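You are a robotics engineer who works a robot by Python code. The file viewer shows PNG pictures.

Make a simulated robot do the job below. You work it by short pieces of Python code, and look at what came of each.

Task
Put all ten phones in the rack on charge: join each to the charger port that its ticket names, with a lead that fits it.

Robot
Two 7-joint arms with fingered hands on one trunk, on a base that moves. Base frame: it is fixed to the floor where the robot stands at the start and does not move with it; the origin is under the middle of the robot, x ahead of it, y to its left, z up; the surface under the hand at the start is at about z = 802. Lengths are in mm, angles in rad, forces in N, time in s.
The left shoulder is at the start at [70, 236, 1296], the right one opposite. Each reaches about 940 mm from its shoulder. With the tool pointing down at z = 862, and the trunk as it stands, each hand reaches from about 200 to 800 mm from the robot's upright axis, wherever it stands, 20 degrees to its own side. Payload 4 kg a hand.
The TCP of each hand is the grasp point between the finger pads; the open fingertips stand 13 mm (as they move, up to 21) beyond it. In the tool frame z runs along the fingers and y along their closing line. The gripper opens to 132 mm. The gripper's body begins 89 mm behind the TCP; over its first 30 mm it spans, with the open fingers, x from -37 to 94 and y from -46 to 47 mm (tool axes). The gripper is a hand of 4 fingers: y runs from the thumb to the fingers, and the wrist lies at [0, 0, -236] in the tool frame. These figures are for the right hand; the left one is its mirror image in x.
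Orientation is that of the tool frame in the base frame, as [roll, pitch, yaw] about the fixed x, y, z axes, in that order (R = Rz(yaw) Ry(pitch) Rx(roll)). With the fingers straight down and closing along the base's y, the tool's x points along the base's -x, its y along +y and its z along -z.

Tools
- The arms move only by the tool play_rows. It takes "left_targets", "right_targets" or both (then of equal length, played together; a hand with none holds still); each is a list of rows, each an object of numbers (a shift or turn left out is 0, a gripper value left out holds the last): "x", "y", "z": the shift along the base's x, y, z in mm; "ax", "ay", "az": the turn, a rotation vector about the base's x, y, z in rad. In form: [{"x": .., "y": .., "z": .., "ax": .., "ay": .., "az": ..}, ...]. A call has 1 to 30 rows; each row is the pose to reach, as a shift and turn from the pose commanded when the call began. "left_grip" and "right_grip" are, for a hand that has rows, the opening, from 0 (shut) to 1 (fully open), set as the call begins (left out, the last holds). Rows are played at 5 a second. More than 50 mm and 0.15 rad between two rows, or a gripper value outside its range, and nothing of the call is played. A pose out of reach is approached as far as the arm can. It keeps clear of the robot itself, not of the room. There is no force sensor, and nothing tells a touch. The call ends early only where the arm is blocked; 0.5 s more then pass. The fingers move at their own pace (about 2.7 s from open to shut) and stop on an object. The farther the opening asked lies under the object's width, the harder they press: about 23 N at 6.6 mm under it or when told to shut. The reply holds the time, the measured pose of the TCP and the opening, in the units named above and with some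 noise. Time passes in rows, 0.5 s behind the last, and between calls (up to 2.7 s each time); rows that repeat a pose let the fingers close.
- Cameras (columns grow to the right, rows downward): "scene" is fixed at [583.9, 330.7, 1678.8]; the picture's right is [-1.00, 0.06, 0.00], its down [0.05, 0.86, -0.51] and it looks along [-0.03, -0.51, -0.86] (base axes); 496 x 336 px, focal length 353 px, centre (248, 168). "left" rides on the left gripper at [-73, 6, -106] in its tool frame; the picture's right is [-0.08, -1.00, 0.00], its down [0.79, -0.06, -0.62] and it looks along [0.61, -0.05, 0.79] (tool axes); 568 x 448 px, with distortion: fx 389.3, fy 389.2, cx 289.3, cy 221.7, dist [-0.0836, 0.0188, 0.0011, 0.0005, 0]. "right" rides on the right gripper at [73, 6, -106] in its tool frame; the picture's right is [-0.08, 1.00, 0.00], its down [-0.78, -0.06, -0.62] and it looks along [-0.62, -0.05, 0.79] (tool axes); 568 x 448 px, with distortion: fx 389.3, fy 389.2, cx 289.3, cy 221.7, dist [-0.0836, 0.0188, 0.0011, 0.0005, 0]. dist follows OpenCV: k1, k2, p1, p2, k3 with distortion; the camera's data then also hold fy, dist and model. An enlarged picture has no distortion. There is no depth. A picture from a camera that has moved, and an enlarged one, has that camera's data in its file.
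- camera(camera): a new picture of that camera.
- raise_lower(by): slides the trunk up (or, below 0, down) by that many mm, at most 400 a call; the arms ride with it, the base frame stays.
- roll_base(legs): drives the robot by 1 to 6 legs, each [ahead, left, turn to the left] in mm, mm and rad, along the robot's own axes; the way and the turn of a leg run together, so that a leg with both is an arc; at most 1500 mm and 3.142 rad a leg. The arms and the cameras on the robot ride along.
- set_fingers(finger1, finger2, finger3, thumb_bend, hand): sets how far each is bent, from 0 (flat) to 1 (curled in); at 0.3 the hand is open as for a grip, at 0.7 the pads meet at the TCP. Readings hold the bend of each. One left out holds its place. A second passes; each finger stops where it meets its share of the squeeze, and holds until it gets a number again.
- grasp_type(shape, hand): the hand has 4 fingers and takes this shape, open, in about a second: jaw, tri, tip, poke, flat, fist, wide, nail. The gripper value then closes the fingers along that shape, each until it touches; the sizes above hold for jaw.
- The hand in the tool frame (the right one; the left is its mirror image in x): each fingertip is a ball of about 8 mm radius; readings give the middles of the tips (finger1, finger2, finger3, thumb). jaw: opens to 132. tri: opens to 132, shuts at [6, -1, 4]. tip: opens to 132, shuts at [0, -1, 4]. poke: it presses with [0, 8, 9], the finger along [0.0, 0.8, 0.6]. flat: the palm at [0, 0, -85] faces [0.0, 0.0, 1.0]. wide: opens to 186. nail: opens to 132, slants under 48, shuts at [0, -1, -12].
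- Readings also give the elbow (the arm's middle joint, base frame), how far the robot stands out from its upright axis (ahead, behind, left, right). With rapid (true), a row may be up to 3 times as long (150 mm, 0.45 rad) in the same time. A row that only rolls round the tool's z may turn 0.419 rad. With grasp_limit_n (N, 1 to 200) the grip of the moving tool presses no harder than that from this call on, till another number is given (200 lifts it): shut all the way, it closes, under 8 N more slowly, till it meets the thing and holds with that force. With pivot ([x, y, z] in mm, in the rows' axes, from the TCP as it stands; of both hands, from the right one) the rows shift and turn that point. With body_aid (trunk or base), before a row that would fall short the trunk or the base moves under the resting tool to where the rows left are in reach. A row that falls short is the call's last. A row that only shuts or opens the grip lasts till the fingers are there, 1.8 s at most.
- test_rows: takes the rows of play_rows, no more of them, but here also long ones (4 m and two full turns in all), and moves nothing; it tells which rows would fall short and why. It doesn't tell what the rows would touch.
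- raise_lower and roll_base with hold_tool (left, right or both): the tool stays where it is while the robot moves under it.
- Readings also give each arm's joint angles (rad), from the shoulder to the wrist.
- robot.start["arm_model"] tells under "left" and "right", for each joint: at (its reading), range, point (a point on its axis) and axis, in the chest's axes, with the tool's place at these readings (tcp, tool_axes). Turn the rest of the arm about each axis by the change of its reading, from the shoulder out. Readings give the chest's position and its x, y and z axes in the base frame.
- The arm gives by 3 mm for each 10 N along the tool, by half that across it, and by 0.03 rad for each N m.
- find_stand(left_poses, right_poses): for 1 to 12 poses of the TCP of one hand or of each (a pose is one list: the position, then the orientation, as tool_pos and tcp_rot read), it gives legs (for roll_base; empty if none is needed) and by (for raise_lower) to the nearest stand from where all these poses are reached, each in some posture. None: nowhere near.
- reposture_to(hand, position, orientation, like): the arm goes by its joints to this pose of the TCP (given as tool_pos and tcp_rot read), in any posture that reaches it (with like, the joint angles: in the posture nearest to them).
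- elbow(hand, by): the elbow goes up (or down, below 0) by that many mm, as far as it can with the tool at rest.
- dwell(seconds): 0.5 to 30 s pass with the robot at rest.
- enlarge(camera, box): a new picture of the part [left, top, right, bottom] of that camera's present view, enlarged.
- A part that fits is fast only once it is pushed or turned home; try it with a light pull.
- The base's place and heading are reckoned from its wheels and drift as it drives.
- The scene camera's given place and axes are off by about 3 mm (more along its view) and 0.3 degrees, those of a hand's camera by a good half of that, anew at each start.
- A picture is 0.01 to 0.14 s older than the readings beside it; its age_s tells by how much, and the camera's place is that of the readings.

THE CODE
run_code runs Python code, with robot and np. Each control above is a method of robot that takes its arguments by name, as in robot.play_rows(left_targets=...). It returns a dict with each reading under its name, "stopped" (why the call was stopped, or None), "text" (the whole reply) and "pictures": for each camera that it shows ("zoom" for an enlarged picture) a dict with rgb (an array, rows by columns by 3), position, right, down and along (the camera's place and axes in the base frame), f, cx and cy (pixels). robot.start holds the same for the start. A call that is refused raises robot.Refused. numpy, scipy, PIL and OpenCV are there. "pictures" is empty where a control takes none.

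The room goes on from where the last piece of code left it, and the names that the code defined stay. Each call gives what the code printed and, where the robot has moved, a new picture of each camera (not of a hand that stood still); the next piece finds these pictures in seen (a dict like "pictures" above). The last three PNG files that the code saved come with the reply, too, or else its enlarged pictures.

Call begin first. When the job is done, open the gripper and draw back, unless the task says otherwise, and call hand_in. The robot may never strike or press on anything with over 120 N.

Request:
begin()

```text
The code runs in /workdir/runs/start0.
t: 0.0
left_tool_pos: [405.7, 65.1, 1110.3]
left_tcp_rot: [3.14, -0.004, -3.141]
left_width: 131.8
left_shape: jaw
left_bend: [0.3, 0.3, 0.3, 0.3]
left_fingertips: [[-22.4, 74.2, 4.8], [-0.3, 75.2, 5.0], [22.7, 73.9, 5.2], [0.2, -76.7, 4.6]]
left_joint angles: [2.087, 0.429, -1.714, 2.14, -1.377, 0.433, -1.422]
left_elbow: [359.9, 351.8, 1453.9]
right_tool_pos: [519.6, -375.8, 1064.7]
right_tcp_rot: [-3.14, -0.002, -3.14]
right_width: 132.0
right_shape: jaw
right_bend: [0.3, 0.3, 0.3, 0.3]
right_fingertips: [[23.5, 73.9, 4.7], [0.4, 73.9, 5.0], [-22.6, 74.0, 4.7], [0.5, -73.9, 3.6]]
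right_joint angles: [-0.681, 2.381, 0.468, 1.805, -1.044, 0.49, 0.829]
right_elbow: [255.9, -464.1, 1483.0]
trunk travel left (down, up): [-775.0, 165.0]
robot x, y, heading: [-0.8, 1.2, -0.001]
stands out: [576.0, 288.0, 415.0, 551.0]
chest position: [5.3, -1.4, 1295.2]
chest axes: [[1.0, 0.0, -0.0034], [0.0, 1.0, 0.0009], [0.0034, -0.0009, 1.0]]
at 0 s; pictures: scene, right, left
```

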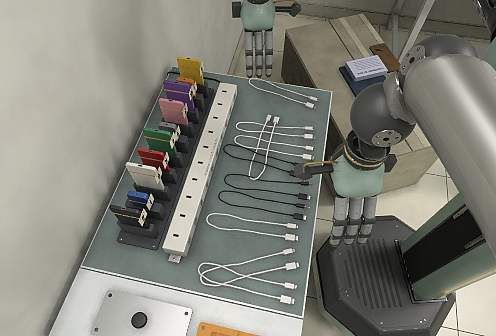

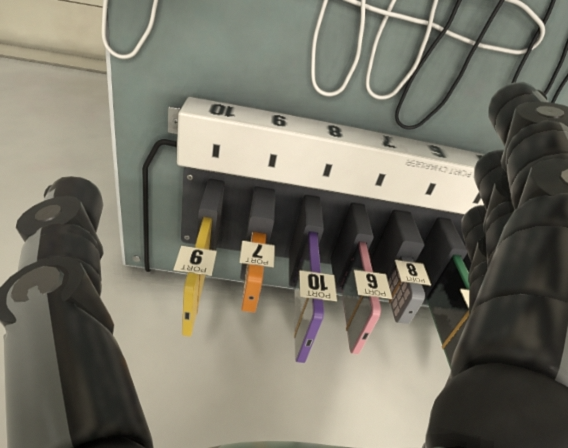

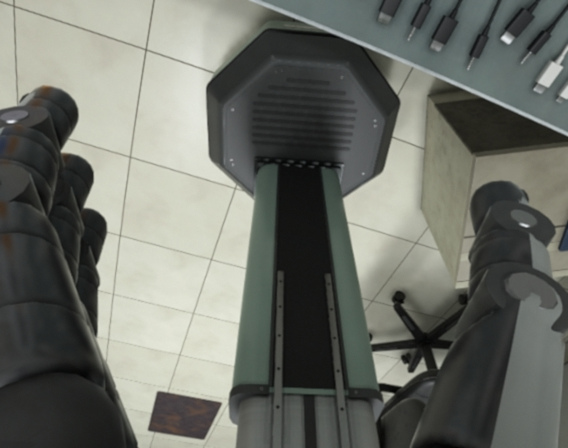

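```python
import numpy as np, json
from PIL import Image
print(robot.start.keys())
for k,v in robot.start['pictures'].items():
    print(k,{a:(b if a!='rgb' else b.shape) for a,b in v.items()})
print(json.dumps(robot.start['arm_model'],default=lambda x:np.array(x).tolist()))
r=robot.enlarge(camera='scene',box=[100,40,340,200])
print(r['text'])
print({a:(b if a!='rgb' else b.shape) for a,b in r['pictures']['zoom'].items()})
r=robot.enlarge(camera='scene',box=[100,160,340,320])
```

```text
dict_keys(['stopped', 'text', 't', 'left_tool_pos', 'left_tcp_rot', 'left_width', 'left_shape', 'left_bend', 'left_fingertips', 'left_joint angles', 'left_elbow', 'right_tool_pos', 'right_tcp_rot', 'right_width', 'right_shape', 'right_bend', 'right_fingertips', 'right_joint angles', 'right_elbow', 'trunk travel left (down, up)', 'robot x, y, heading', 'stands out', 'chest position', 'chest axes', 'pictures', 'arm_model'])
scene {'position': array([ 583.9,  330.7, 1678.8]), 'right': array([-0.9982,  0.0599,  0.    ]), 'down': array([ 0.0515,  0.8577, -0.5115]), 'along': array([-0.0307, -0.5106, -0.8593]), 'f': 353.4, 'cx': 248.0, 'cy': 168.0, 'age_s': 0.061, 'rgb': (336, 496, 3)}
right {'position': array([ 448.4, -370.5, 1171.3]), 'right': array([ 0.077 ,  0.9971, -0.    ]), 'down': array([ 0.7858, -0.0606,  0.6156]), 'along': array([ 0.6138, -0.0475, -0.7881]), 'f': 389.3, 'cx': 289.3, 'cy': 221.7, 'fy': 389.2, 'dist': array([-0.0836,  0.0188,  0.0011,  0.0005,  0.    ]), 'model': 'radial', 'age_s': 0.039, 'rgb': (448, 568, 3)}
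left {'position': array([ 478.7,   71.9, 1215.4]), 'right': array([ 0.0785, -0.9969, -0.0019]), 'down': array([-0.7837, -0.0629,  0.6179]), 'along': array([-0.6161, -0.047 , -0.7862]), 'f': 389.3, 'cx': 289.3, 'cy': 221.7, 'fy': 389.2, 'dist': array([-0.0836,  0.0188,  0.0011,  0.0005,  0.    ]), 'model': 'radial', 'age_s': 0.034, 'rgb': (448, 568, 3)}
{"left": {"at": [2.08759, 0.42918, -1.71339, 2.13908, -1.37741, 0.43284, -1.42279], "range": [[-1.15192, 2.96706], [-0.40143, 2.56563], [-2.56563, 2.56563], [0.03491, 2.51327], [-1.46608, 1.46608], [-2.00713, 2.00713], [-3.00197, 3.00197]], "point": [[65.6, 163.5, 0.4], [65.6, 236.7, 0.3], [147.8, 280.1, 47.3], [353.1, 353.2, 159.7], [363.3, 73.6, 124.4], [396.3, 68.7, 53.3], [396.6, 68.6, -1.7]], "axis": [[0.0, -1.0, 0.0009], [-0.497, 0.0008, 0.8678], [-0.7891, -0.4165, -0.4515], [0.4407, 0.1284, -0.8885], [-0.8954, 0.1333, -0.4248], [0.1474, 0.9891, -0.0003], [-0.0059, 0.0012, 1.0]], "slides": [false, false, false, false, false, false, false], "tcp": [397.7, 68.4, -183.0], "tool_axes": [[-1.0, -0.0002, -0.0059], [-0.0002, 1.0, -0.0012], [0.0059, -0.0012, -1.0]]}, "right": {"at": [-0.68103, 2.37993, 0.46722, 1.8038, -1.04388, 0.49079, 0.82886], "range": [[-1.15192, 2.96706], [-0.40143, 2.56563], [-2.56563, 2.56563], [0.03491, 2.51327], [-1.46608, 1.46608], [-2.00713, 2.00713], [-3.00197, 3.00197]], "point": [[65.6, -161.0, 0.7], [65.6, -234.3, 0.7], [112.9, -306.2, 59.5], [251.1, -463.6, 186.8], [484.8, -348.9, 78.5], [512.5, -374.0, 9.5], [512.8, -374.1, -45.5]], "axis": [[0.0, -1.0, 0.0009], [-0.7791, 0.0006, 0.627], [0.4537, -0.6896, 0.5645], [0.0355, 0.6469, 0.7618], [0.6471, -0.5957, 0.4758], [0.6761, 0.7368, 0.003], [0.0058, -0.0012, -1.0]], "slides": [false, false, false, false, false, false, false], "tcp": [513.8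, -374.3, -226.8], "tool_axes": [[-1.0, 0.0005, -0.0058], [0.0005, 1.0, -0.0012], [0.0058, -0.0012, -1.0]]}}
2.07 times; it has an f, cx and cy of its own
{'position': array([ 583.9,  330.7, 1678.8]), 'right': array([-0.9982,  0.0599,  0.    ]), 'down': array([ 0.0515,  0.8577, -0.5115]), 'along': array([-0.0307, -0.5106, -0.8593]), 'f': 730.4, 'cx': 305.9, 'cy': 267.2, 'age_s': 0.061, 'rgb': (336, 496, 3)}
at 0 s; pictures: 002_zoom.png, 003_zoom.png
```

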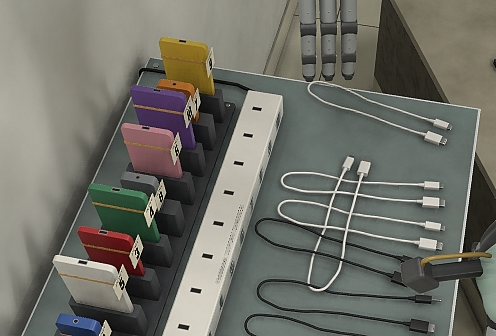

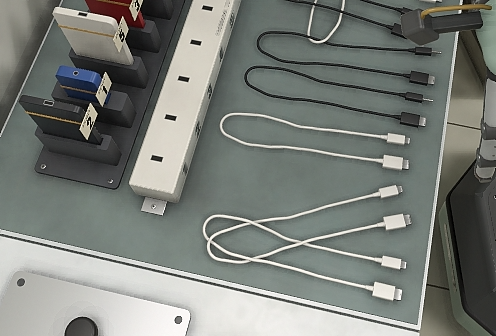

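```python
import cv2, os
from scipy.spatial.transform import Rotation as Rot
np.set_printoptions(precision=3,suppress=True,linewidth=160)
def ray(pic,u,v):
    if pic.get('dist') is not None:
        K=np.array([[pic['f'],0,pic['cx']],[0,pic.get('fy',pic['f']),pic['cy']],[0,0,1.]])
        p=cv2.undistortPoints(np.array([[[u,v]]],float),K,np.array(pic['dist'],float))[0,0]
    else:
        p=[(u-pic['cx'])/pic['f'],(v-pic['cy'])/pic['f']]
    d=np.array(pic['right'])*p[0]+np.array(pic['down'])*p[1]+np.array(pic['along'])
    return np.array(pic['position'],float),d/np.linalg.norm(d)
def onz(pic,u,v,z):
    o,d=ray(pic,u,v); return o+d*(z-o[2])/d[2]
def proj(pic,P):
    P=np.atleast_2d(np.array(P,float))-pic['position']
    c=np.stack([P@pic['right'],P@pic['down'],P@pic['along']],1)
    x=c[:,0]/c[:,2];y=c[:,1]/c[:,2]
    if pic.get('dist') is not None:
        k1,k2,p1,p2,k3=pic['dist'];r2=x*x+y*y;s=1+k1*r2+k2*r2*r2+k3*r2**3
        x,y=x*s+2*p1*x*y+p2*(r2+2*x*x),y*s+p1*(r2+2*y*y)+2*p2*x*y
    return np.stack([x*pic['f']+pic['cx'],y*pic.get('fy',pic['f'])+pic['cy']],1).squeeze()
def tri(obs):
    A=np.zeros((3,3));b=np.zeros(3);L=[]
    for pic,u,v in obs:
        o,d=ray(pic,u,v);M=np.eye(3)-np.outer(d,d);A+=M;b+=M@o;L.append((o,M))
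    P=np.linalg.solve(A,b)
    return P,[round(float(np.linalg.norm(M@(P-o))),2) for o,M in L]
def save(img,name,s=1):
    if isinstance(img,dict): img=img['rgb']
    im=Image.fromarray(np.ascontiguousarray(img))
    if s!=1: im=im.resize((int(im.width*s),int(im.height*s)),Image.BICUBIC)
    im.save(name)
def zoom(cam,box):
    return robot.enlarge(camera=cam,box=[int(round(b)) for b in box])['pictures']['zoom']
S0=robot.start['pictures']['scene']
def mosaic(cam,x0,y0,nx,ny,w,h):
    rows=[]
    for j in range(ny):
        rows.append(np.hstack([zoom(cam,[x0+i*w,y0+j*h,x0+(i+1)*w,y0+(j+1)*h])['rgb'] for i in range(nx)]))
    return np.vstack(rows)
m=mosaic('scene',100,40,2,2,124,84); save(m,'a.png')
m=mosaic('scene',70,170,2,2,124,84); save(m,'b.png')
for n,(u,v) in dict(tl=(331,91),bl=(303,318),br=(81,267),tr=(170,66),ch1=(175,261)).items(): print(n,onz(S0,u,v,802))
```

```text
Traceback (most recent call last):
  File "code2", line 43, in <module>
    m=mosaic('scene',70,170,2,2,124,84); save(m,'b.png')
  File "code2", line 40, in mosaic
    rows.append(np.hstack([zoom(cam,[x0+i*w,y0+j*h,x0+(i+1)*w,y0+(j+1)*h])['rgb'] for i in range(nx)]))
                           ~~~~^^^^^^^^^^^^^^^^^^^^^^^^^^^^^^^^^^^^^^^^^^^
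  File "code2", line 35, in zoom
    return robot.enlarge(camera=cam,box=[int(round(b)) for b in box])['pictures']['zoom']
           ~~~~~~~~~~~~~^^^^^^^^^^^^^^^^^^^^^^^^^^^^^^^^^^^^^^^^^^^^^
Refused: 338 is not a number from 0 to 336
at 0 s; pictures: a.png
```

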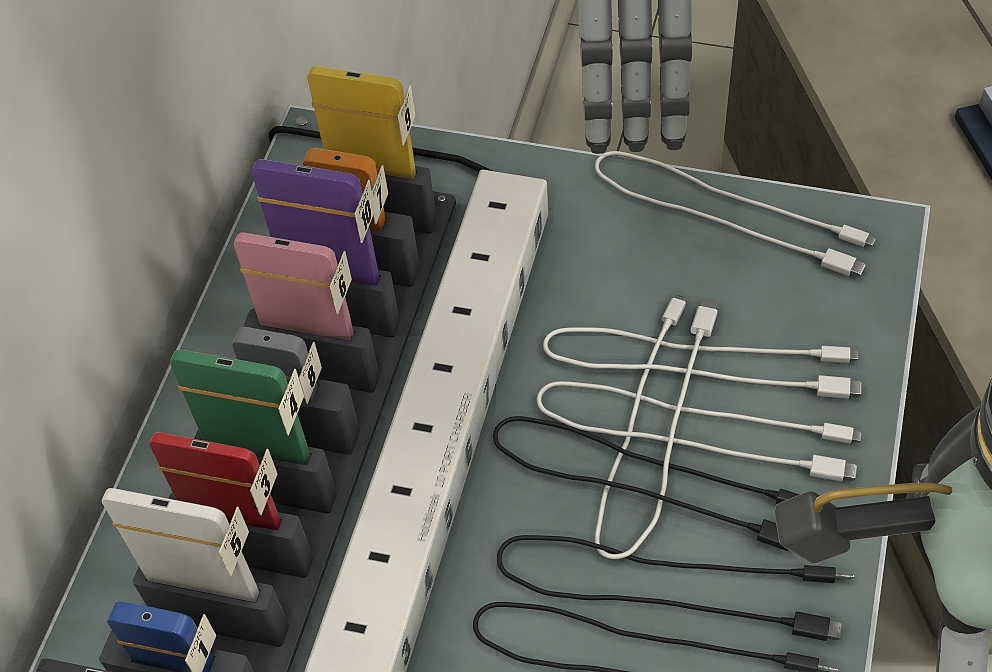

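```python
m=mosaic('scene',80,165,2,2,124,84); save(m,'b.png')
for n,(u,v) in dict(tl=(331,91),bl=(303,318),br=(81,267),tr=(170,66),ch1=(175,261)).items(): print(n,onz(S0,u,v,802))
m=mosaic('right',140,80,2,2,190,150); save(m,'a.png')
m=mosaic('scene',0,0,2,2,248,168); save(m,'c.png')
```

```text
tl [ 259.89  -470.546  802.   ]
bl [450.155 218.919 802.   ]
br [982.189  69.535 802.   ]
tr [ 799.2  -619.66  802.  ]
ch1 [750.672  68.462 802.   ]
at 0 s; pictures: b.png, a.png, c.png
```

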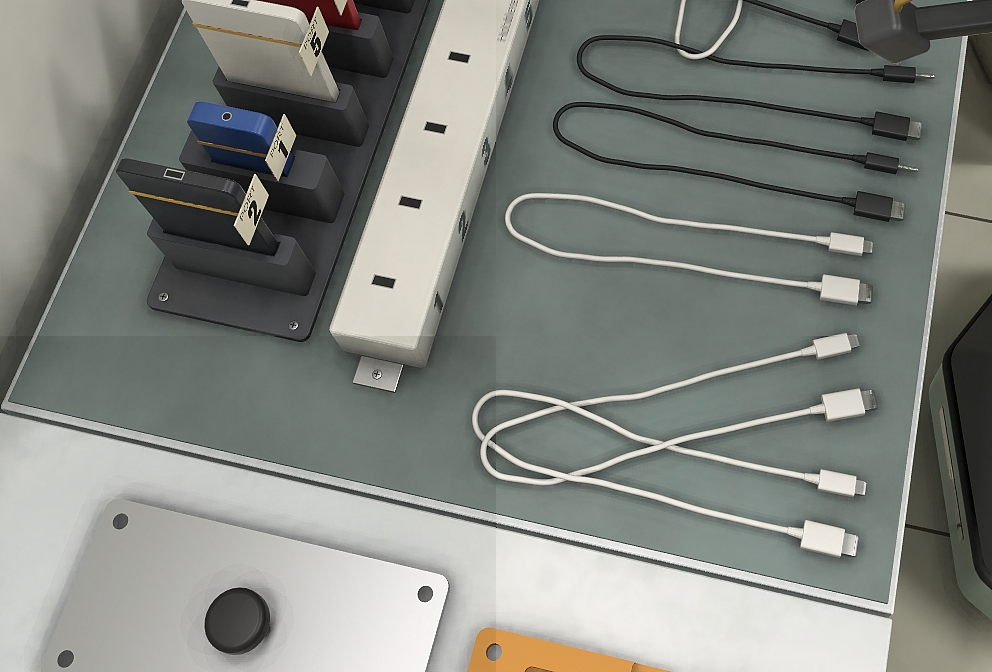

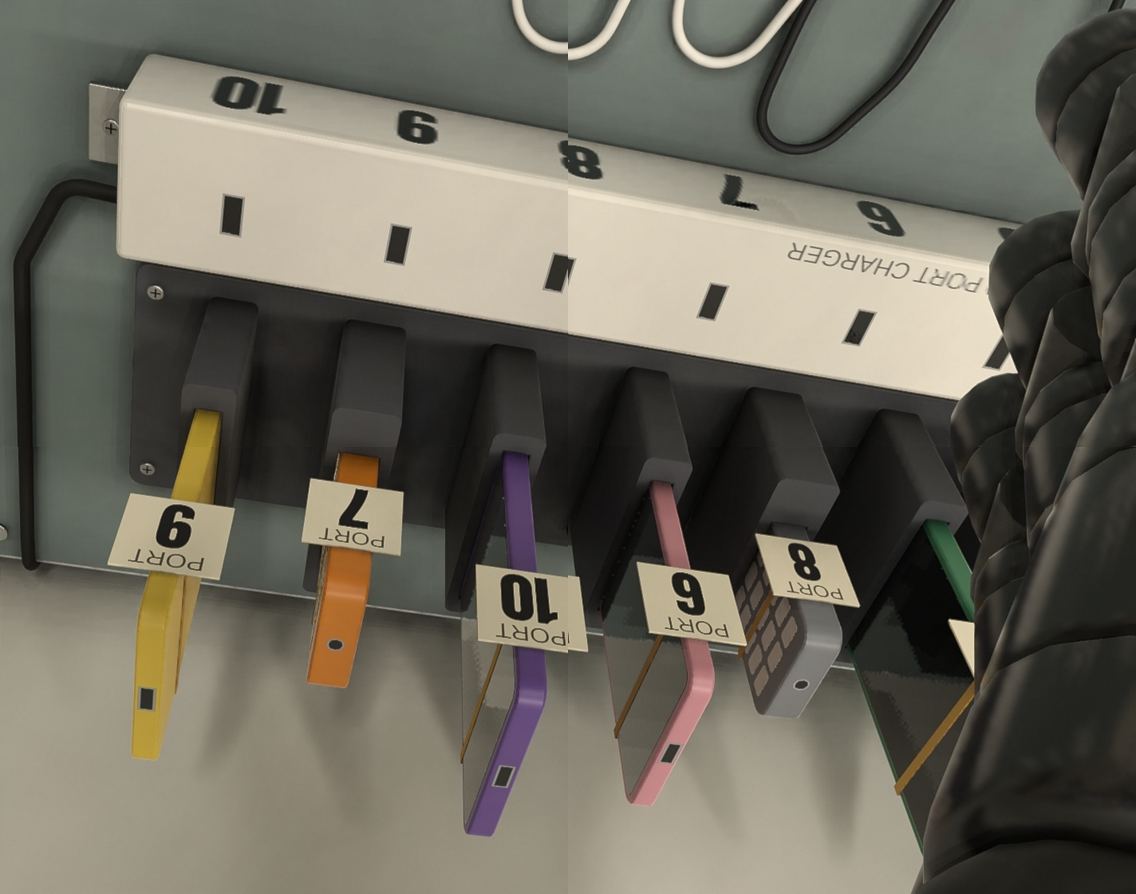

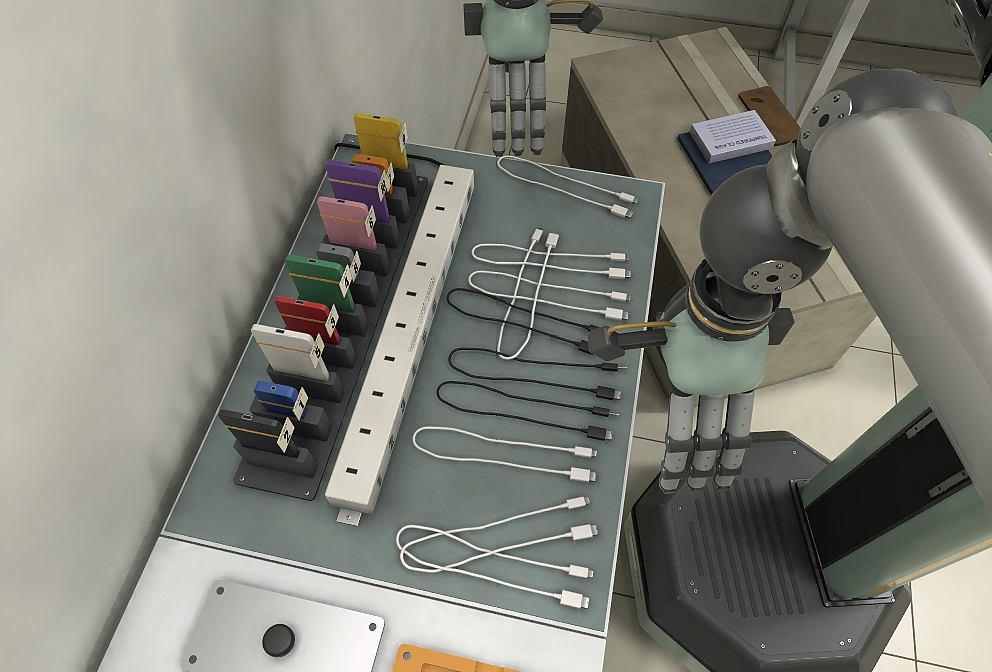

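```python
import time
print(robot.start['text'][:200])
print([a for a in dir(robot) if not a.startswith('_')])
TH=np.radians(-15.4)
RT=Rot.from_euler('z',TH).as_matrix()   # table axes in base
def T2B(p): return RT@np.array(p,float)
def B2T(p): return RT.T@np.array(p,float)
def rpy2R(r): return Rot.from_euler('xyz',r).as_matrix()
def R2rpy(R): return Rot.from_matrix(R).as_euler('xyz')
AM=robot.start['arm_model']
def fk(h,q,full=False):
    m=AM[h];R=np.eye(3);t=np.zeros(3);pts=[];axs=[]
    for i in range(7):
        a=np.array(m['axis'][i],float);a/=np.linalg.norm(a);p=np.array(m['point'][i],float)
        pts.append(R@p+t);axs.append(R@a)
        Ri=Rot.from_rotvec(a*(q[i]-m['at'][i])).as_matrix()
        t=R@(p-Ri@p)+t;R=R@Ri
    P=R@np.array(m['tcp'])+t;Rt=R@np.array(m['tool_axes']).T
    return (P,Rt,np.array(pts),np.array(axs)) if full else (P,Rt)
for h in('left','right'):
    P,R,pts,axs=fk(h,np.zeros(7),True);print(h,P,R,pts,axs,sep='\n')
R0=robot.start['pictures']['right']
for n,(u,v) in dict(tl=(331,91),bl=(303,318),br=(81,267),tr=(170,66)).items(): print(n,B2T(onz(S0,u,v,802)))
P,e=tri([(S0,100+497/4,40+205/4),(R0,216,151)]);print('port10',B2T(P),e)
P,e=tri([(S0,100+354/4,40+74/4),(R0,188.5,315.5)]);print('yellow',B2T(P),e)
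P,e=tri([(S0,100+337/4,40+157/4),(R0,251,298)]);print('orange',B2T(P),e)
P,e=tri([(S0,100+304/4,40+169/4),(R0,308,342)]);print('purple',B2T(P),e)
P,e=tri([(S0,100+283/4,40+242/4),(R0,365,335)]);print('pink',B2T(P),e)
P,e=tri([(S0,100+266/4,40+338/4),(R0,408,312)]);print('grey',B2T(P),e)
```

```text
t: 0.0
left_tool_pos: [405.7, 65.1, 1110.3]
left_tcp_rot: [3.14, -0.004, -3.141]
left_width: 131.8
left_shape: jaw
left_bend: [0.3, 0.3, 0.3, 0.3]
left_fingertips: [[-22.4, 74.2, 4.8], [-0.3, 75.2, 5.
['Refused', 'start']
left
[  68.532  235.929 -942.091]
[[-0.     1.     0.003]
 [ 1.     0.    -0.001]
 [-0.001  0.003 -1.   ]]
[[  65.6    163.5      0.4  ]
 [  65.57   236.7      0.351]
 [  65.884  236.622 -103.809]
 [  98.001  236.42  -346.901]
 [  67.499  236.219 -627.251]
 [  67.755  236.115 -705.788]
 [  67.946  236.107 -760.789]]
[[ 0.    -1.     0.001]
 [ 1.     0.     0.003]
 [-0.003  0.001  1.   ]
 [ 0.    -1.     0.001]
 [ 1.     0.     0.003]
 [ 0.    -1.     0.001]
 [-0.003  0.001  1.   ]]
right
[  68.802 -235.142 -941.6  ]
[[-0.     1.     0.003]
 [ 1.     0.    -0.001]
 [-0.001  0.003 -1.   ]]
[[  65.6   -161.       0.7  ]
 [  65.642 -234.3      0.715]
 [  66.021 -234.367 -103.517]
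 [  98.172 -234.647 -346.51 ]
 [  67.76  -234.897 -626.823]
 [  67.982 -234.998 -705.298]
 [  68.162 -235.015 -760.298]]
[[ 0.    -1.     0.001]
 [-1.     0.    -0.003]
 [ 0.003 -0.001 -1.   ]
 [ 0.    -1.     0.001]
 [-1.    -0.    -0.003]
 [ 0.    -1.     0.001]
 [ 0.003 -0.001 -1.   ]]
tl [ 375.515 -384.636  802.   ]
bl [375.858 330.6   802.   ]
br [928.458 327.864 802.   ]
tr [ 935.059 -385.178  802.   ]
port10 [ 710.643 -272.741  844.592] [0.96, 0.96]
yellow [ 810.126 -272.139  959.122] [0.42, 0.42]
orange [ 812.092 -219.592  928.074] [0.97, 0.97]
purple [ 812.431 -166.277  969.18 ] [1.0, 1.0]
pink [ 812.255 -112.019  954.995] [0.88, 0.88]
grey [814.717 -58.907 917.691] [1.73, 1.73]
at 0 s; pictures: none, as the robot has not moved
```

```python
ST=dict(robot.start)
CMD={h:[np.array(ST[h+'_tool_pos'],float),rpy2R(ST[h+'_tcp_rot'])] for h in('left','right')}
def upd(r):
    global ST
    ST={k:v for k,v in r.items() if k!='pictures'}
    return r
def meas(h): return np.array(ST[h+'_tool_pos'],float),rpy2R(ST[h+'_tcp_rot'])
def sync(h): CMD[h]=list(meas(h))
def nrm(v): v=np.array(v,float);return v/np.linalg.norm(v)
def ori(z,y):
    z=nrm(z);y=np.array(y,float);y=nrm(y-z*(y@z));return RT@np.stack([np.cross(y,z),y,z],1)
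def interp(P0,R0,P1,R1,step,astep):
    rv=Rot.from_matrix(R1@R0.T).as_rotvec()
    n=int(max(1,np.ceil(np.linalg.norm(P1-P0)/step-1e-6),np.ceil(np.linalg.norm(rv)/astep-1e-6)))
    return [(P0+(P1-P0)*i/n,Rot.from_rotvec(rv*i/n).as_matrix()@R0) for i in range(1,n+1)]
def torows(h,poses):
    P0,R0=CMD[h];out=[]
    for P,R in poses:
        d=P-P0;a=Rot.from_matrix(R@R0.T).as_rotvec()
        out.append(dict(x=float(d[0]),y=float(d[1]),z=float(d[2]),ax=float(a[0]),ay=float(a[1]),az=float(a[2])))
    return out
def play(h,poses,grip=None,quiet=False,**kw):
    r=None
    for i in range(0,len(poses),30):
        ch=poses[i:i+30];a={h+'_targets':torows(h,ch)}
        if grip is not None and i==0:a[h+'_grip']=float(grip)
        r=upd(robot.play_rows(**a,**kw))
        CMD[h]=[ch[-1][0].copy(),ch[-1][1].copy()]
        P,R=meas(h);e=np.linalg.norm(P-CMD[h][0]);ea=Rot.from_matrix(R@CMD[h][1].T).magnitude()
        if r['stopped'] or e>6 or ea>0.06:
            print('!!',h,'stopped',r['stopped'],'err',round(e,1),round(ea,3),'|',r['text'][:300].replace('\n',' / '))
            if r['stopped']:
                sync(h);raise RuntimeError('stopped')
    return r
def go(h,p=None,R=None,step=35,astep=0.12,grip=None,hold=0,**kw):
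    P1=CMD[h][0] if p is None else T2B(p);R1=CMD[h][1] if R is None else R
    ps=interp(*CMD[h],P1,R1,step,astep);ps+= [ps[-1]]*hold
    return play(h,ps,grip=grip,**kw)
def cur(h): return B2T(CMD[h][0])
def rel(h,d,**kw): return go(h,cur(h)+np.array(d,float),**kw)
def cam(c):
    r=robot.camera(camera=c);return r['pictures'][c]
def status(h):
    P,R=meas(h);print(h,'T',B2T(P),'cmd',cur(h),'z',RT.T@R[:,2],'y',RT.T@R[:,1],'w',ST[h+'_width'],'q',ST[h+'_joint angles'],'elb',B2T(ST[h+'_elbow']))
r=go('right',[440,-250,920],ori([0,0,-1],[0,1,0]))
print(r['text']);print(r['pictures'].keys());status('right')
A1=cam('right')
```

```text
t: 2.5
left_tool_pos: [406.1, 65.0, 1110.7]
left_tcp_rot: [3.139, -0.004, -3.141]
left_width: 131.8
left_shape: jaw
left_bend: [0.3, 0.3, 0.3, 0.3]
left_fingertips: [[-22.4, 74.2, 4.8], [-0.3, 75.2, 5.0], [22.7, 73.9, 5.2], [0.2, -76.7, 4.6]]
left_joint angles: [2.087, 0.428, -1.714, 2.135, -1.379, 0.435, -1.428]
left_elbow: [359.9, 351.8, 1453.9]
right_tool_pos: [358.7, -358.4, 920.1]
right_tcp_rot: [3.139, 0.002, 2.873]
right_width: 132.0
right_shape: jaw
right_bend: [0.3, 0.3, 0.3, 0.3]
right_fingertips: [[23.5, 73.9, 4.7], [0.4, 73.9, 5.0], [-22.6, 74.0, 4.7], [0.5, -73.9, 3.6]]
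right_joint angles: [-0.763, 2.068, 0.3, 2.3, -0.946, -0.061, 1.243]
right_elbow: [213.5, -534.7, 1403.0]
right joints allow a turn about the tool's z of: [1.745, -4.363]
trunk travel left (down, up): [-775.0, 165.0]
robot x, y, heading: [-0.8, 1.2, -0.001]
stands out: [506.0, 288.0, 415.0, 622.0]
chest position: [3.2, -2.1, 1294.9]
chest axes: [[1.0, 0.0, -0.003], [0.0, 1.0, 0.0012], [0.003, -0.0012, 1.0]]
dict_keys([])
right T [ 440.996 -250.277  920.1  ] cmd [ 440. -250.  920.] z [ 0.002  0.003 -1.   ] y [-0.     1.     0.003] w 132.0 q [-0.763, 2.068, 0.3, 2.3, -0.946, -0.061, 1.243] elb [ 347.827 -458.806 1403.   ]
at 2 s; pictures: scene, right
```

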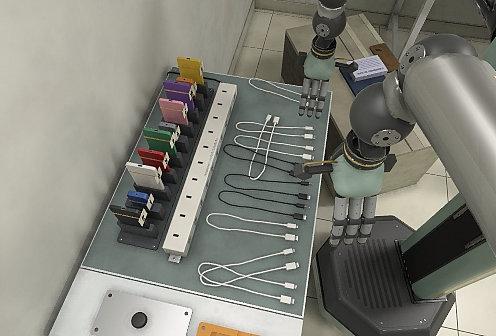

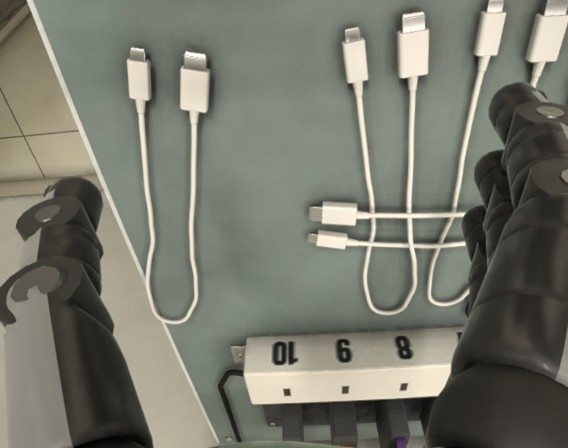

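```python
z1=zoom('right',[115,35,229,125]);save(z1,'a.png',1.5)
z2=zoom('right',[295,180,390,255]);save(z2,'b.png',1.5)
r=upd(robot.grasp_type(shape='nail',hand='right'));print(r['right_fingertips'],r['right_bend'],r['right_width'])
for g in(0.36,0.25,0.15,0.08,0.0):
    r=go('right',grip=g,hold=3);print(g,r['right_fingertips'],r['right_bend'],r['right_width'],r['t'])
r=go('right',grip=0.2,hold=3)
save(cam('right'),'c.png',2)
```

```text
[[23.7, 100.8, -10.8], [0.4, 73.9, 5.0], [-23.1, 100.7, -10.9], [0.4, -75.8, 3.6]] [0.03, 0.3, 0.03, 0.27] 132.1
0.36 [[23.7, 100.8, -10.8], [-0.2, 32.3, -10.8], [-23.1, 100.7, -10.9], [0.7, -33.9, -12.3]] [0.02, 0.59, 0.02, 0.42] 48.4 6.2
0.25 [[22.9, 98.8, -8.6], [-0.3, 23.7, -11.3], [-23.1, 99.2, -8.9], [0.4, -25.7, -12.5]] [0.04, 0.65, 0.04, 0.47] 31.4 7.8
0.15 [[23.1, 102.0, -12.0], [-0.2, 17.1, -10.9], [-23.3, 102.0, -12.1], [0.1, -20.9, -11.6]] [0.01, 0.7, 0.01, 0.53] 18.8 9.3
0.08 [[22.7, 102.8, -12.0], [0.3, 12.9, -10.9], [-24.1, 103.7, -12.0], [0.8, -15.7, -12.4]] [0.01, 0.72, 0.01, 0.57] 9.8 10.9
0.0 [[23.0, 86.9, -0.7], [-0.5, 3.5, -11.7], [-23.0, 88.0, -1.4], [-0.2, -6.9, -12.7]] [0.17, 0.76, 0.17, 0.89] 0.1 12.7
at 14 s; pictures: scene, right, a.png, b.png, c.png
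```

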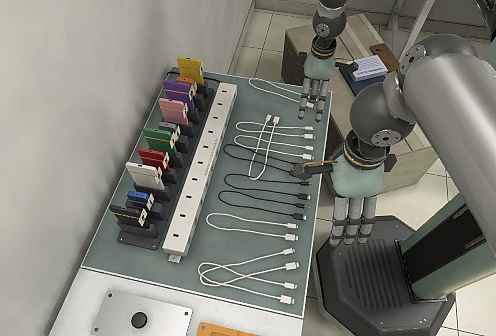

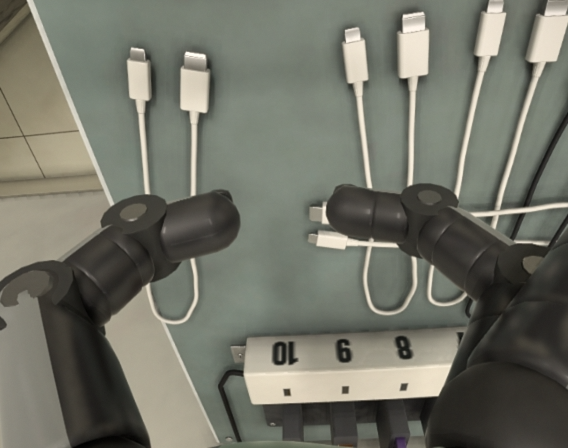

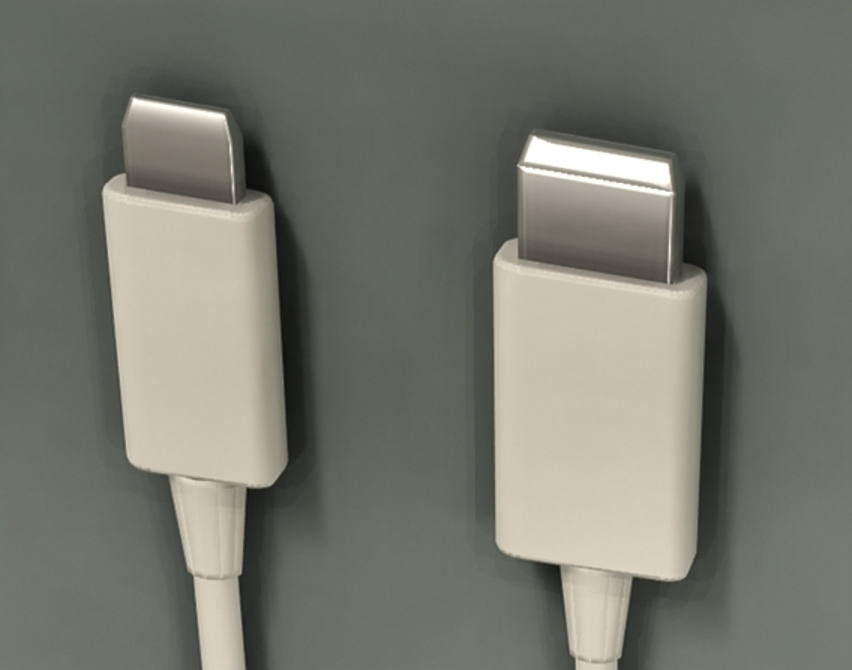

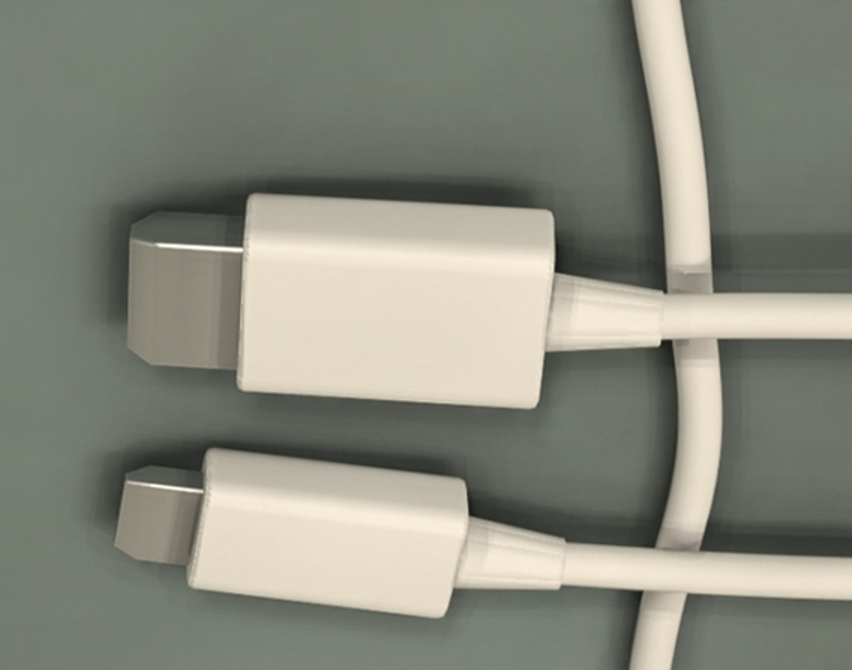

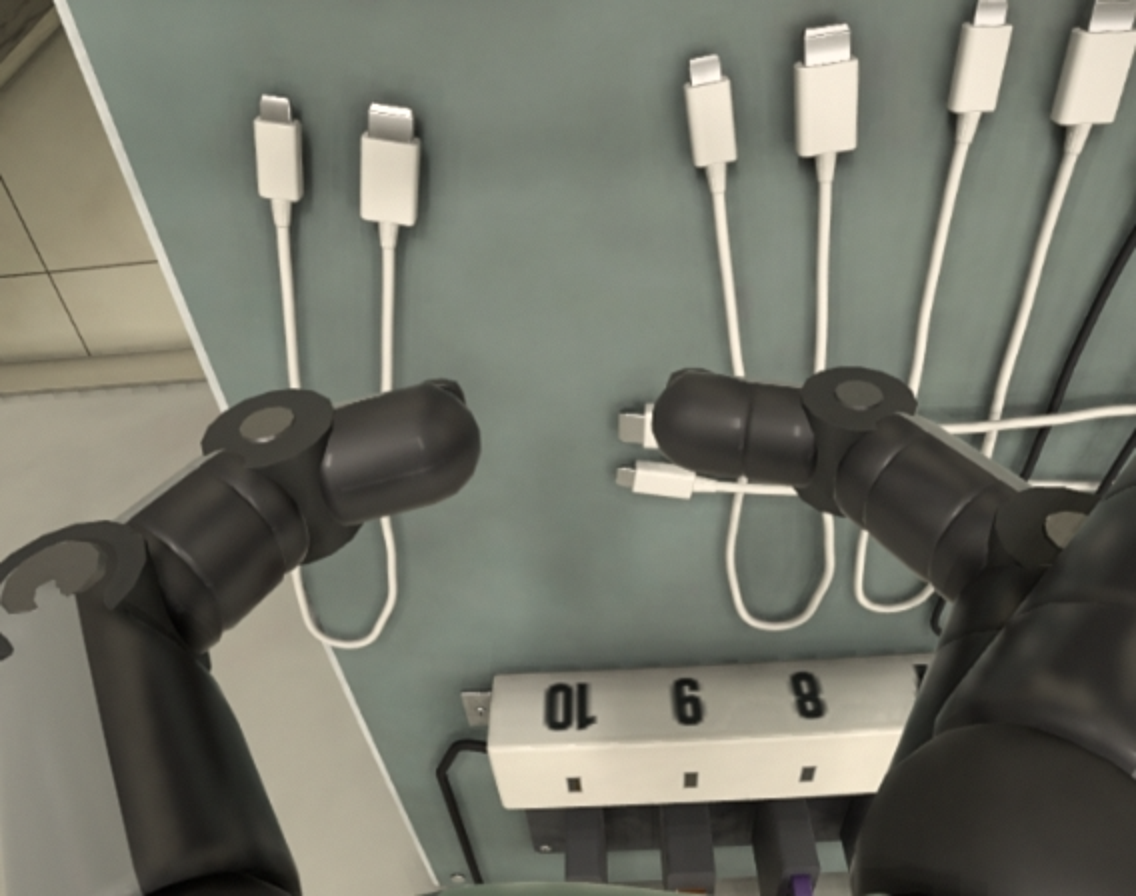

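```python
r=upd(robot.grasp_type(shape='jaw',hand='right'))
r=go('right',[440,-250,1000])
r=go('right',[290,-250,980],ori([0.0,0,-1],[0,1,0]));status('right')
A2=cam('right');save(A2,'a.png',2)
```

```text
!! right stopped None err 109.9 0.003 | t: 17.4 / left_tool_pos: [405.8, 67.2, 1109.9] / left_tcp_rot: [3.139, -0.006, -3.141] / left_width: 131.8 / left_shape: jaw / left_bend: [0.3, 0.3, 0.3, 0.3] / left_fingertips: [[-22.4, 74.2, 4.8], [-0.3, 75.2, 5.0], [22.7, 73.9, 5.2], [0.2, -76.7, 4.6]] / left_joint angles: [2.089, 0.429, -1.714, 2.133, -1.381,
right T [ 398.91  -248.489  994.5  ] cmd [ 290. -250.  980.] z [ 0.002  0.003 -1.   ] y [-0.     1.     0.003] w 131.7 q [-0.426, 1.915, 0.328, 2.519, -1.244, 0.082, 1.358] elb [ 291.083 -497.566 1396.2  ]
at 17 s; pictures: scene, right, a.png
```

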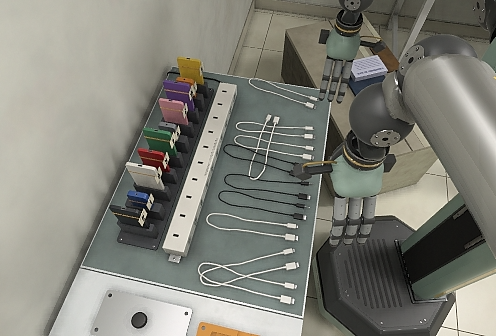

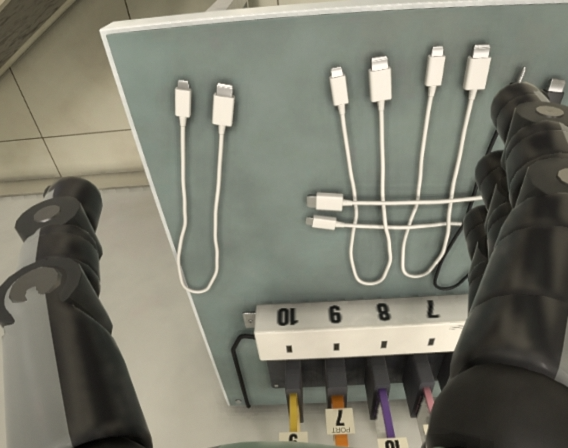

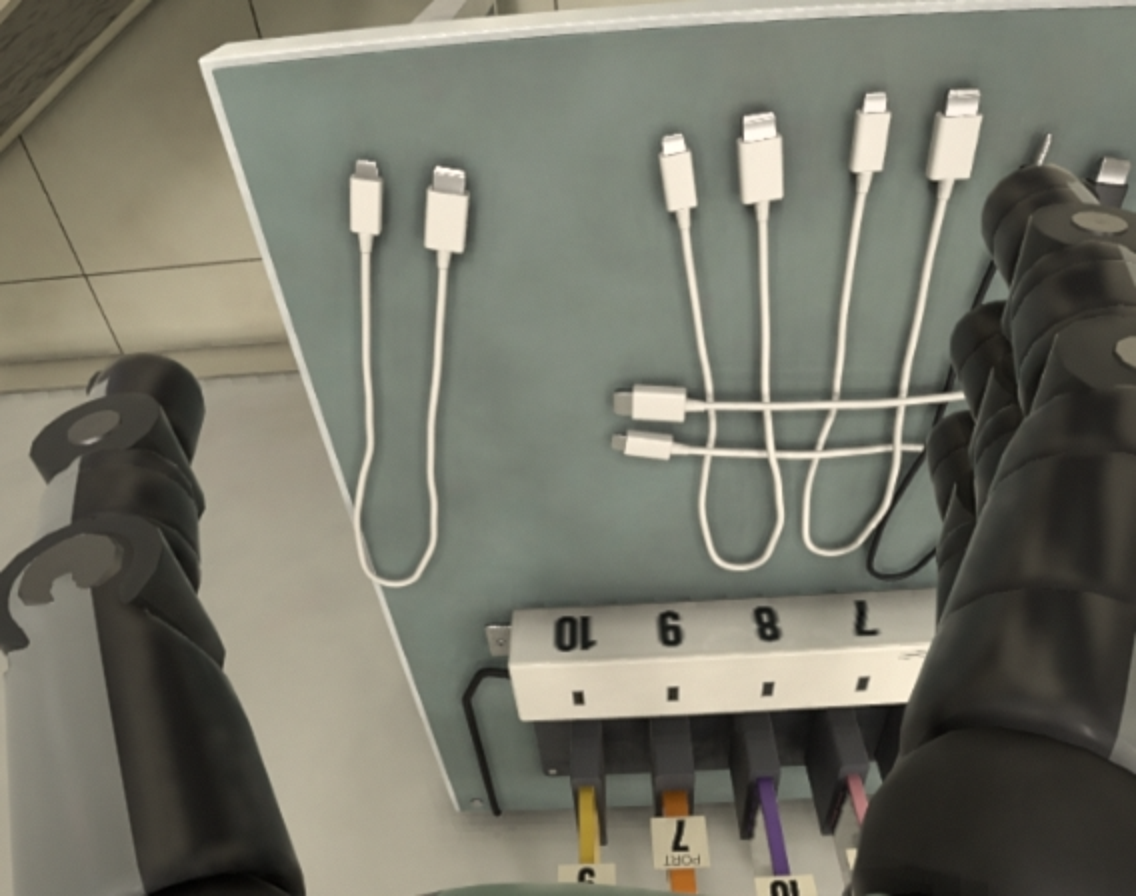

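```python
sync('right');p0=cur('right');r=go('right');status('right');print(r['text'][-700:])
from scipy.optimize import least_squares
def _rot(a,t):
    K=np.array([[0,-a[2],a[1]],[a[2],0,-a[0]],[-a[1],a[0],0]]);return np.eye(3)+np.sin(t)*K+(1-np.cos(t))*K@K
AX={h:np.array([nrm(a) for a in AM[h]['axis']]) for h in AM};PT={h:np.array(AM[h]['point'],float) for h in AM}
LIM={h:np.array(AM[h]['range']) for h in AM}
def fk(h,q,full=False):
    m=AM[h];R=np.eye(3);t=np.zeros(3);pts=[];axs=[]
    for i in range(7):
        a=AX[h][i];p=PT[h][i]
        pts.append(R@p+t);axs.append(R@a)
        Ri=_rot(a,q[i]-m['at'][i]);t=R@(p-Ri@p)+t;R=R@Ri
    P=R@np.array(m['tcp'])+t;Rt=R@np.array(m['tool_axes']).T
    return (P,Rt,np.array(pts),np.array(axs)) if full else (P,Rt)
def chest(): return np.array(ST['chest position'],float),np.array(ST['chest axes'],float).T
def ik1(h,P,R,q0,marg=0.05,it=80):
    q=np.array(q0,float);lo=LIM[h][:,0]+marg;hi=LIM[h][:,1]-marg;q=np.clip(q,lo,hi)
    for k in range(it):
        p,r,pts,axs=fk(h,q,True)
        e=np.r_[(P-p)/300,Rot.from_matrix(R@r.T).as_rotvec()]
        if np.linalg.norm(e)<1e-3:return q,True
        J=np.vstack([np.cross(axs,p-pts).T/300,axs.T]);w=np.ones(7)
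        for _ in range(3):
            Jw=J*w;dq=w*(Jw.T@np.linalg.solve(Jw@Jw.T+0.003*np.eye(6),e))
            bad=((q<=lo)&(dq<0))|((q>=hi)&(dq>0))
            if not bad.any():break
            w[bad]=0
        dq*=min(1,0.5/max(1e-9,np.abs(dq).max()));q=np.clip(q+dq,lo,hi)
    return q,False
rng=np.random.default_rng(0)
def ikall(h,P,R,ch=None,n=12,marg=0.05):
    c,C=ch or chest();Pc=C.T@(P-c);Rc=C.T@R;out=[]
    for i in range(n):
        q0=ST[h+'_joint angles'] if i==0 else rng.uniform(LIM[h][:,0],LIM[h][:,1])
        q,ok=ik1(h,Pc,Rc,q0,marg)
        if ok: out.append(q)
    return out
def test(h,p,R):
    return robot.test_rows(**{h+'_targets':torows(h,[(T2B(p),R)])})['text']
print(test('right',[300,-250,820],ori([0,0,-1],[0,1,0])))
print(test('right',[300,-300,880],ori([0,0,-1],[0,1,0])))
print(test('left',[300,200,880],ori([0,0,-1],[0,-1,0])))
print(test('right',[812,-270,980],ori([0,0,-1],[-1,0,0])))
print(test('right',[430,-270,810],ori([-1,0,-1],[0,1,0])))
print(test('left',[430,200,810],ori([-1,0,-1],[0,-1,0])))
```

```text
right T [ 397.098 -249.818  995.9  ] cmd [ 398.91  -248.489  994.5  ] z [ 0.002  0.003 -1.   ] y [-0.     1.     0.003] w 131.7 q [-0.424, 1.913, 0.326, 2.519, -1.246, 0.082, 1.358] elb [ 291.083 -497.566 1396.2  ]
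, -1.428]
left_elbow: [358.0, 352.7, 1453.9]
right_tool_pos: [316.5, -346.3, 995.9]
right_tcp_rot: [3.139, 0.002, 2.873]
right_width: 131.7
right_shape: jaw
right_bend: [0.3, 0.3, 0.3, 0.3]
right_fingertips: [[22.5, 74.1, 4.6], [0.1, 74.1, 4.8], [-23.2, 74.5, 5.2], [0.7, -75.2, 4.1]]
right_joint angles: [-0.424, 1.913, 0.326, 2.519, -1.246, 0.082, 1.358]
right_elbow: [148.5, -557.0, 1396.2]
right joints allow a turn about the tool's z of: [1.571, -4.363]
trunk travel left (down, up): [-775.0, 165.0]
robot x, y, heading: [-0.8, 1.2, -0.001]
stands out: [505.0, 288.0, 414.0, 641.0]
chest position: [3.2, -1.4, 1292.9]
chest axes: [[1.0, 0.0, -0.0024], [0.0, 1.0, 0.0013], [0.0024, -0.0013, 1.0]]
right hand would fall short: row 1 (row 1: joint 4, 5 at its end (1 is at the shoulder); short by 181.0 mm and 0.0 rad; another posture of the arm reaches the last pose; with body_aid the robot looks for a place from which the rows are in reach)
right fingertips at the last pose, as now bent (base frame): [[218.0, -243.0, 815.0], [240.0, -250.0, 815.0], [262.0, -256.0, 815.0], [200.0, -393.0, 816.0]]
right hand would fall short: row 1 (row 1: joint 4, 5 at its end (1 is at the shoulder); short by 150.0 mm and 0.0 rad; the last pose is in reach with the trunk moved by 50.0 mm; with body_aid the robot looks for a place from which the rows are in reach)
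right fingertips at the last pose, as now bent (base frame): [[204.0, -292.0, 875.0], [227.0, -298.0, 875.0], [249.0, -304.0, 875.0], [187.0, -441.0, 876.0]]
every row is in reach
left fingertips at the last pose, as now bent (base frame): [[299.0, 50.0, 875.0], [321.0, 44.0, 875.0], [343.0, 38.0, 875.0], [361.0, 189.0, 876.0]]
right hand would fall short: row 1 (row 1: joint 1, 2 at its end (1 is at the shoulder); short by 68.0 mm and 0.244 rad; another posture of the arm reaches the last pose; with body_aid the robot looks for a place from which the rows are in reach)
right fingertips at the last pose, as now bent (base frame): [[631.0, -478.0, 975.0], [637.0, -456.0, 975.0], [643.0, -434.0, 975.0], [780.0, -496.0, 976.0]]
right hand would fall short: row 1 (row 1: joint 1, 2 at its end (1 is at the shoulder); short by 46.0 mm and 0.192 rad; another posture of the arm reaches the last pose; with body_aid the robot looks for a place from which the rows are in reach)
right fingertips at the last pose, as now bent (base frame): [[341.0, -298.0, 823.0], [356.0, -302.0, 806.0], [372.0, -307.0, 790.0], [317.0, -446.0, 808.0]]
left hand would fall short: row 1 (row 1: joint 3, 5 at its end (1 is at the shoulder); short by 82.0 mm and 0.768 rad; the last pose is in reach with the trunk moved by 50.0 mm; with body_aid the robot looks for a place from which the rows are in reach)
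left fingertips at the last pose, as now bent (base frame): [[427.0, 15.0, 823.0], [443.0, 11.0, 806.0], [458.0, 6.0, 790.0], [484.0, 155.0, 807.0]]
at 18 s; pictures: scene
```

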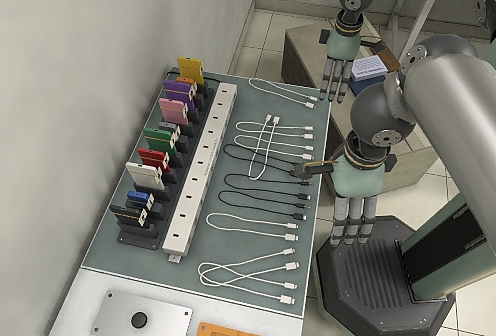

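```python
status('left')
print(robot.test_rows(left_targets=torows('left',[(T2B([340,200,1030]),ori([0,0,-1],[1,0,0])),(T2B([300,200,950]),ori([0,0,-1],[0,-1,0]))]))['text'])
print(robot.test_rows(left_targets=torows('left',[(T2B([340,200,1030]),ori([0,0,-1],[-1,0,0])),(T2B([300,200,950]),ori([0,0,-1],[0,-1,0]))]))['text'])
for q in ikall('left',T2B([300,200,900]),ori([0,0,-1],[0,-1,0]),n=20): print(q,B2T(fk('left',q,True)[2][3]+chest()[0]))
```

```text
left T [ 372.187  170.872 1110.9  ] cmd [ 373.846  170.499 1110.3  ] z [-0.005  0.001 -1.   ] y [-0.266  0.964  0.003] w 131.8 q [2.089, 0.429, -1.712, 2.135, -1.381, 0.438, -1.428] elb [ 251.485  435.106 1453.9  ]
left hand would fall short: row 1 (row 1: joint 3, 7 at its end (1 is at the shoulder); short by 4.0 mm and 0.07 rad; another posture of the arm reaches the last pose; with body_aid the robot looks for a place from which the rows are in reach)
left fingertips at the last pose, as now bent (base frame): [[299.0, 50.0, 945.0], [321.0, 44.0, 945.0], [343.0, 38.0, 945.0], [361.0, 189.0, 946.0]]
every row is in reach
left fingertips at the last pose, as now bent (base frame): [[299.0, 50.0, 945.0], [321.0, 44.0, 945.0], [343.0, 38.0, 945.0], [361.0, 189.0, 946.0]]
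[ 1.588  0.516 -1.9    2.282 -1.314 -0.194  1.47 ] [ 270.782  469.528 1289.579]
[ 1.585  0.517 -1.895  2.282 -1.318 -0.195  1.469] [ 270.539  469.798 1288.566]
[ 1.999  0.268 -2.383  2.31  -0.787 -0.097  1.557] [ 292.411  398.612 1414.881]
at 18 s; pictures: scene
```

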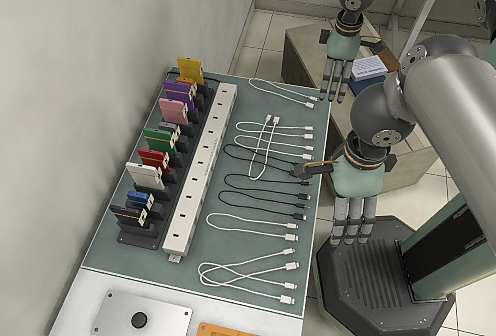

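```python
go('left',[340,200,1030],ori([0,0,-1],[-1,0,0]))
go('left',[300,200,950],ori([0,0,-1],[0,-1,0]));status('left')
print(test('left',[290,200,860],ori([0.25,0,-1],[0,-1,0])))
print(test('left',[290,200,800],ori([0.,0,-1],[0,-1,0])))
A3=cam('left');save(A3,'a.png',2)
```

```text
left T [298.371 203.127 949.9  ] cmd [300. 200. 950.] z [-0.005  0.005 -1.   ] y [-0.003 -1.    -0.005] w 131.8 q [1.829, 0.494, -1.983, 2.377, -1.213, -0.04, 1.557] elb [ 266.531  464.455 1367.7  ]
every row is in reach
left fingertips at the last pose, as now bent (base frame): [[291.0, 52.0, 849.0], [313.0, 46.0, 855.0], [334.0, 41.0, 860.0], [352.0, 191.0, 856.0]]
every row is in reach
left fingertips at the last pose, as now bent (base frame): [[289.0, 53.0, 795.0], [311.0, 47.0, 795.0], [333.0, 41.0, 795.0], [351.0, 191.0, 796.0]]
at 24 s; pictures: scene, left, a.png
```

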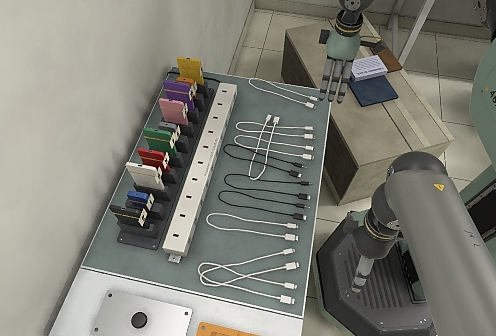

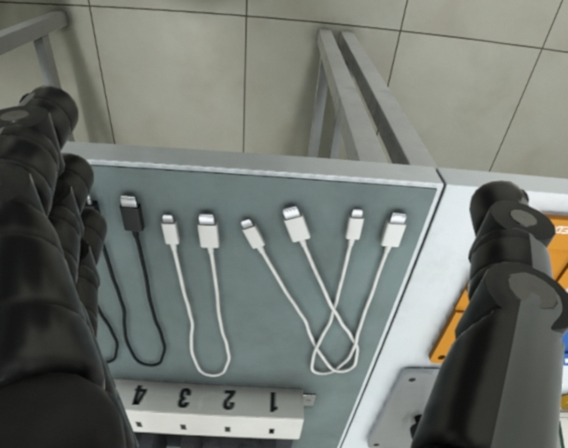

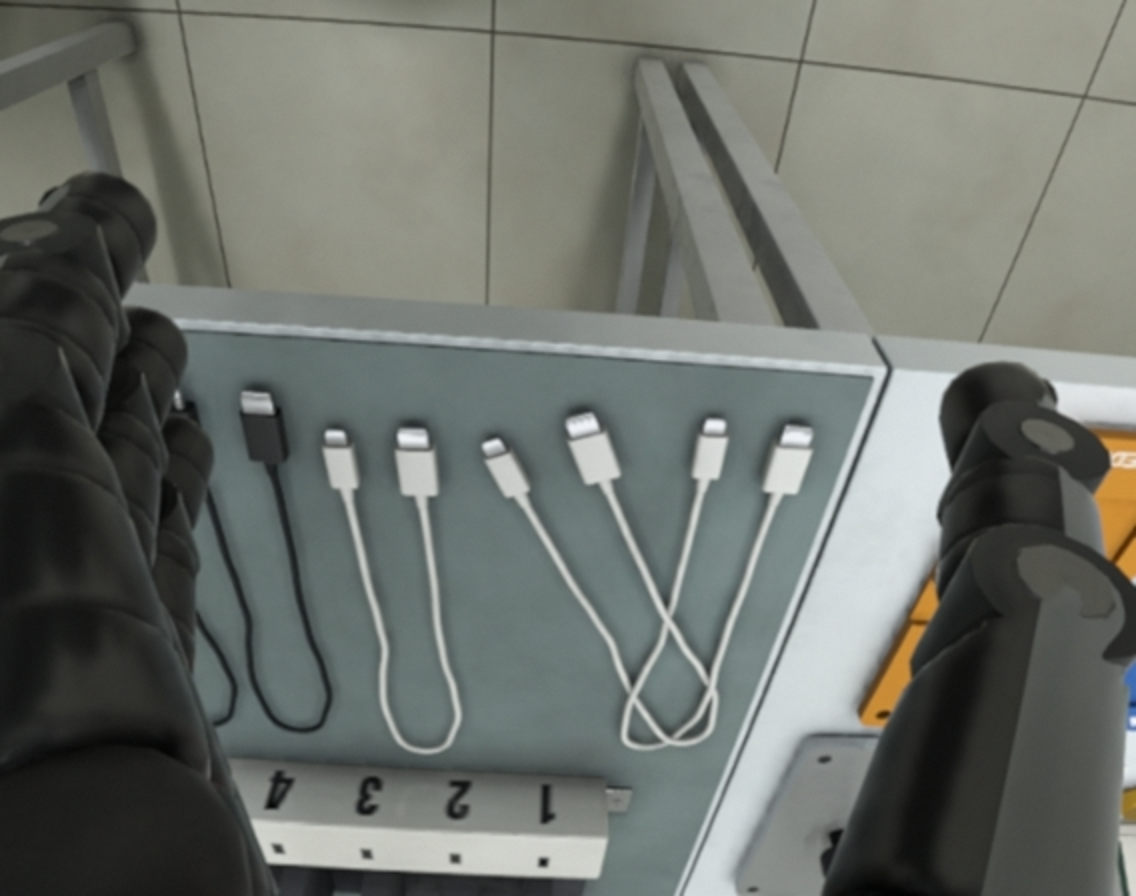

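```python
for n,(u,v) in dict(l1a=(638,60),l1b=(668,60),l2=(685,62),r=(130,25),r2=(130,50)).items(): print(n,B2T(onz(A3,u/2,v/2,0)))
print(test('left',[285,120,790],ori([0.25,0,-1],[0,-1,0])))
go('left',[285,200,800],ori([0.25,0,-1],[0,-1,0]));status('left')
A4=cam('left');save(A4,'a.png',2)
S1=cam('scene');save(zoom('scene',[290,190,496,336]),'b.png',2)
```

```text
l1a [426.074 290.235   0.   ]
l1b [422.93 328.09   0.  ]
l2 [423.48  349.926   0.   ]
r [ 421.311 -350.762    0.   ]
r2 [ 451.264 -357.878    0.   ]
every row is in reach
left fingertips at the last pose, as now bent (base frame): [[265.0, -23.0, 779.0], [286.0, -29.0, 785.0], [308.0, -35.0, 790.0], [326.0, 115.0, 786.0]]
left T [282.877 201.764 799.1  ] cmd [285. 200. 800.] z [ 0.238  0.006 -0.971] y [ 0.004 -1.    -0.005] w 131.8 q [1.436, 0.456, -2.231, 2.274, -1.023, -0.782, 1.429] elb [ 276.54   456.736 1233.   ]
at 26 s; pictures: scene, left, a.png, b.png
```

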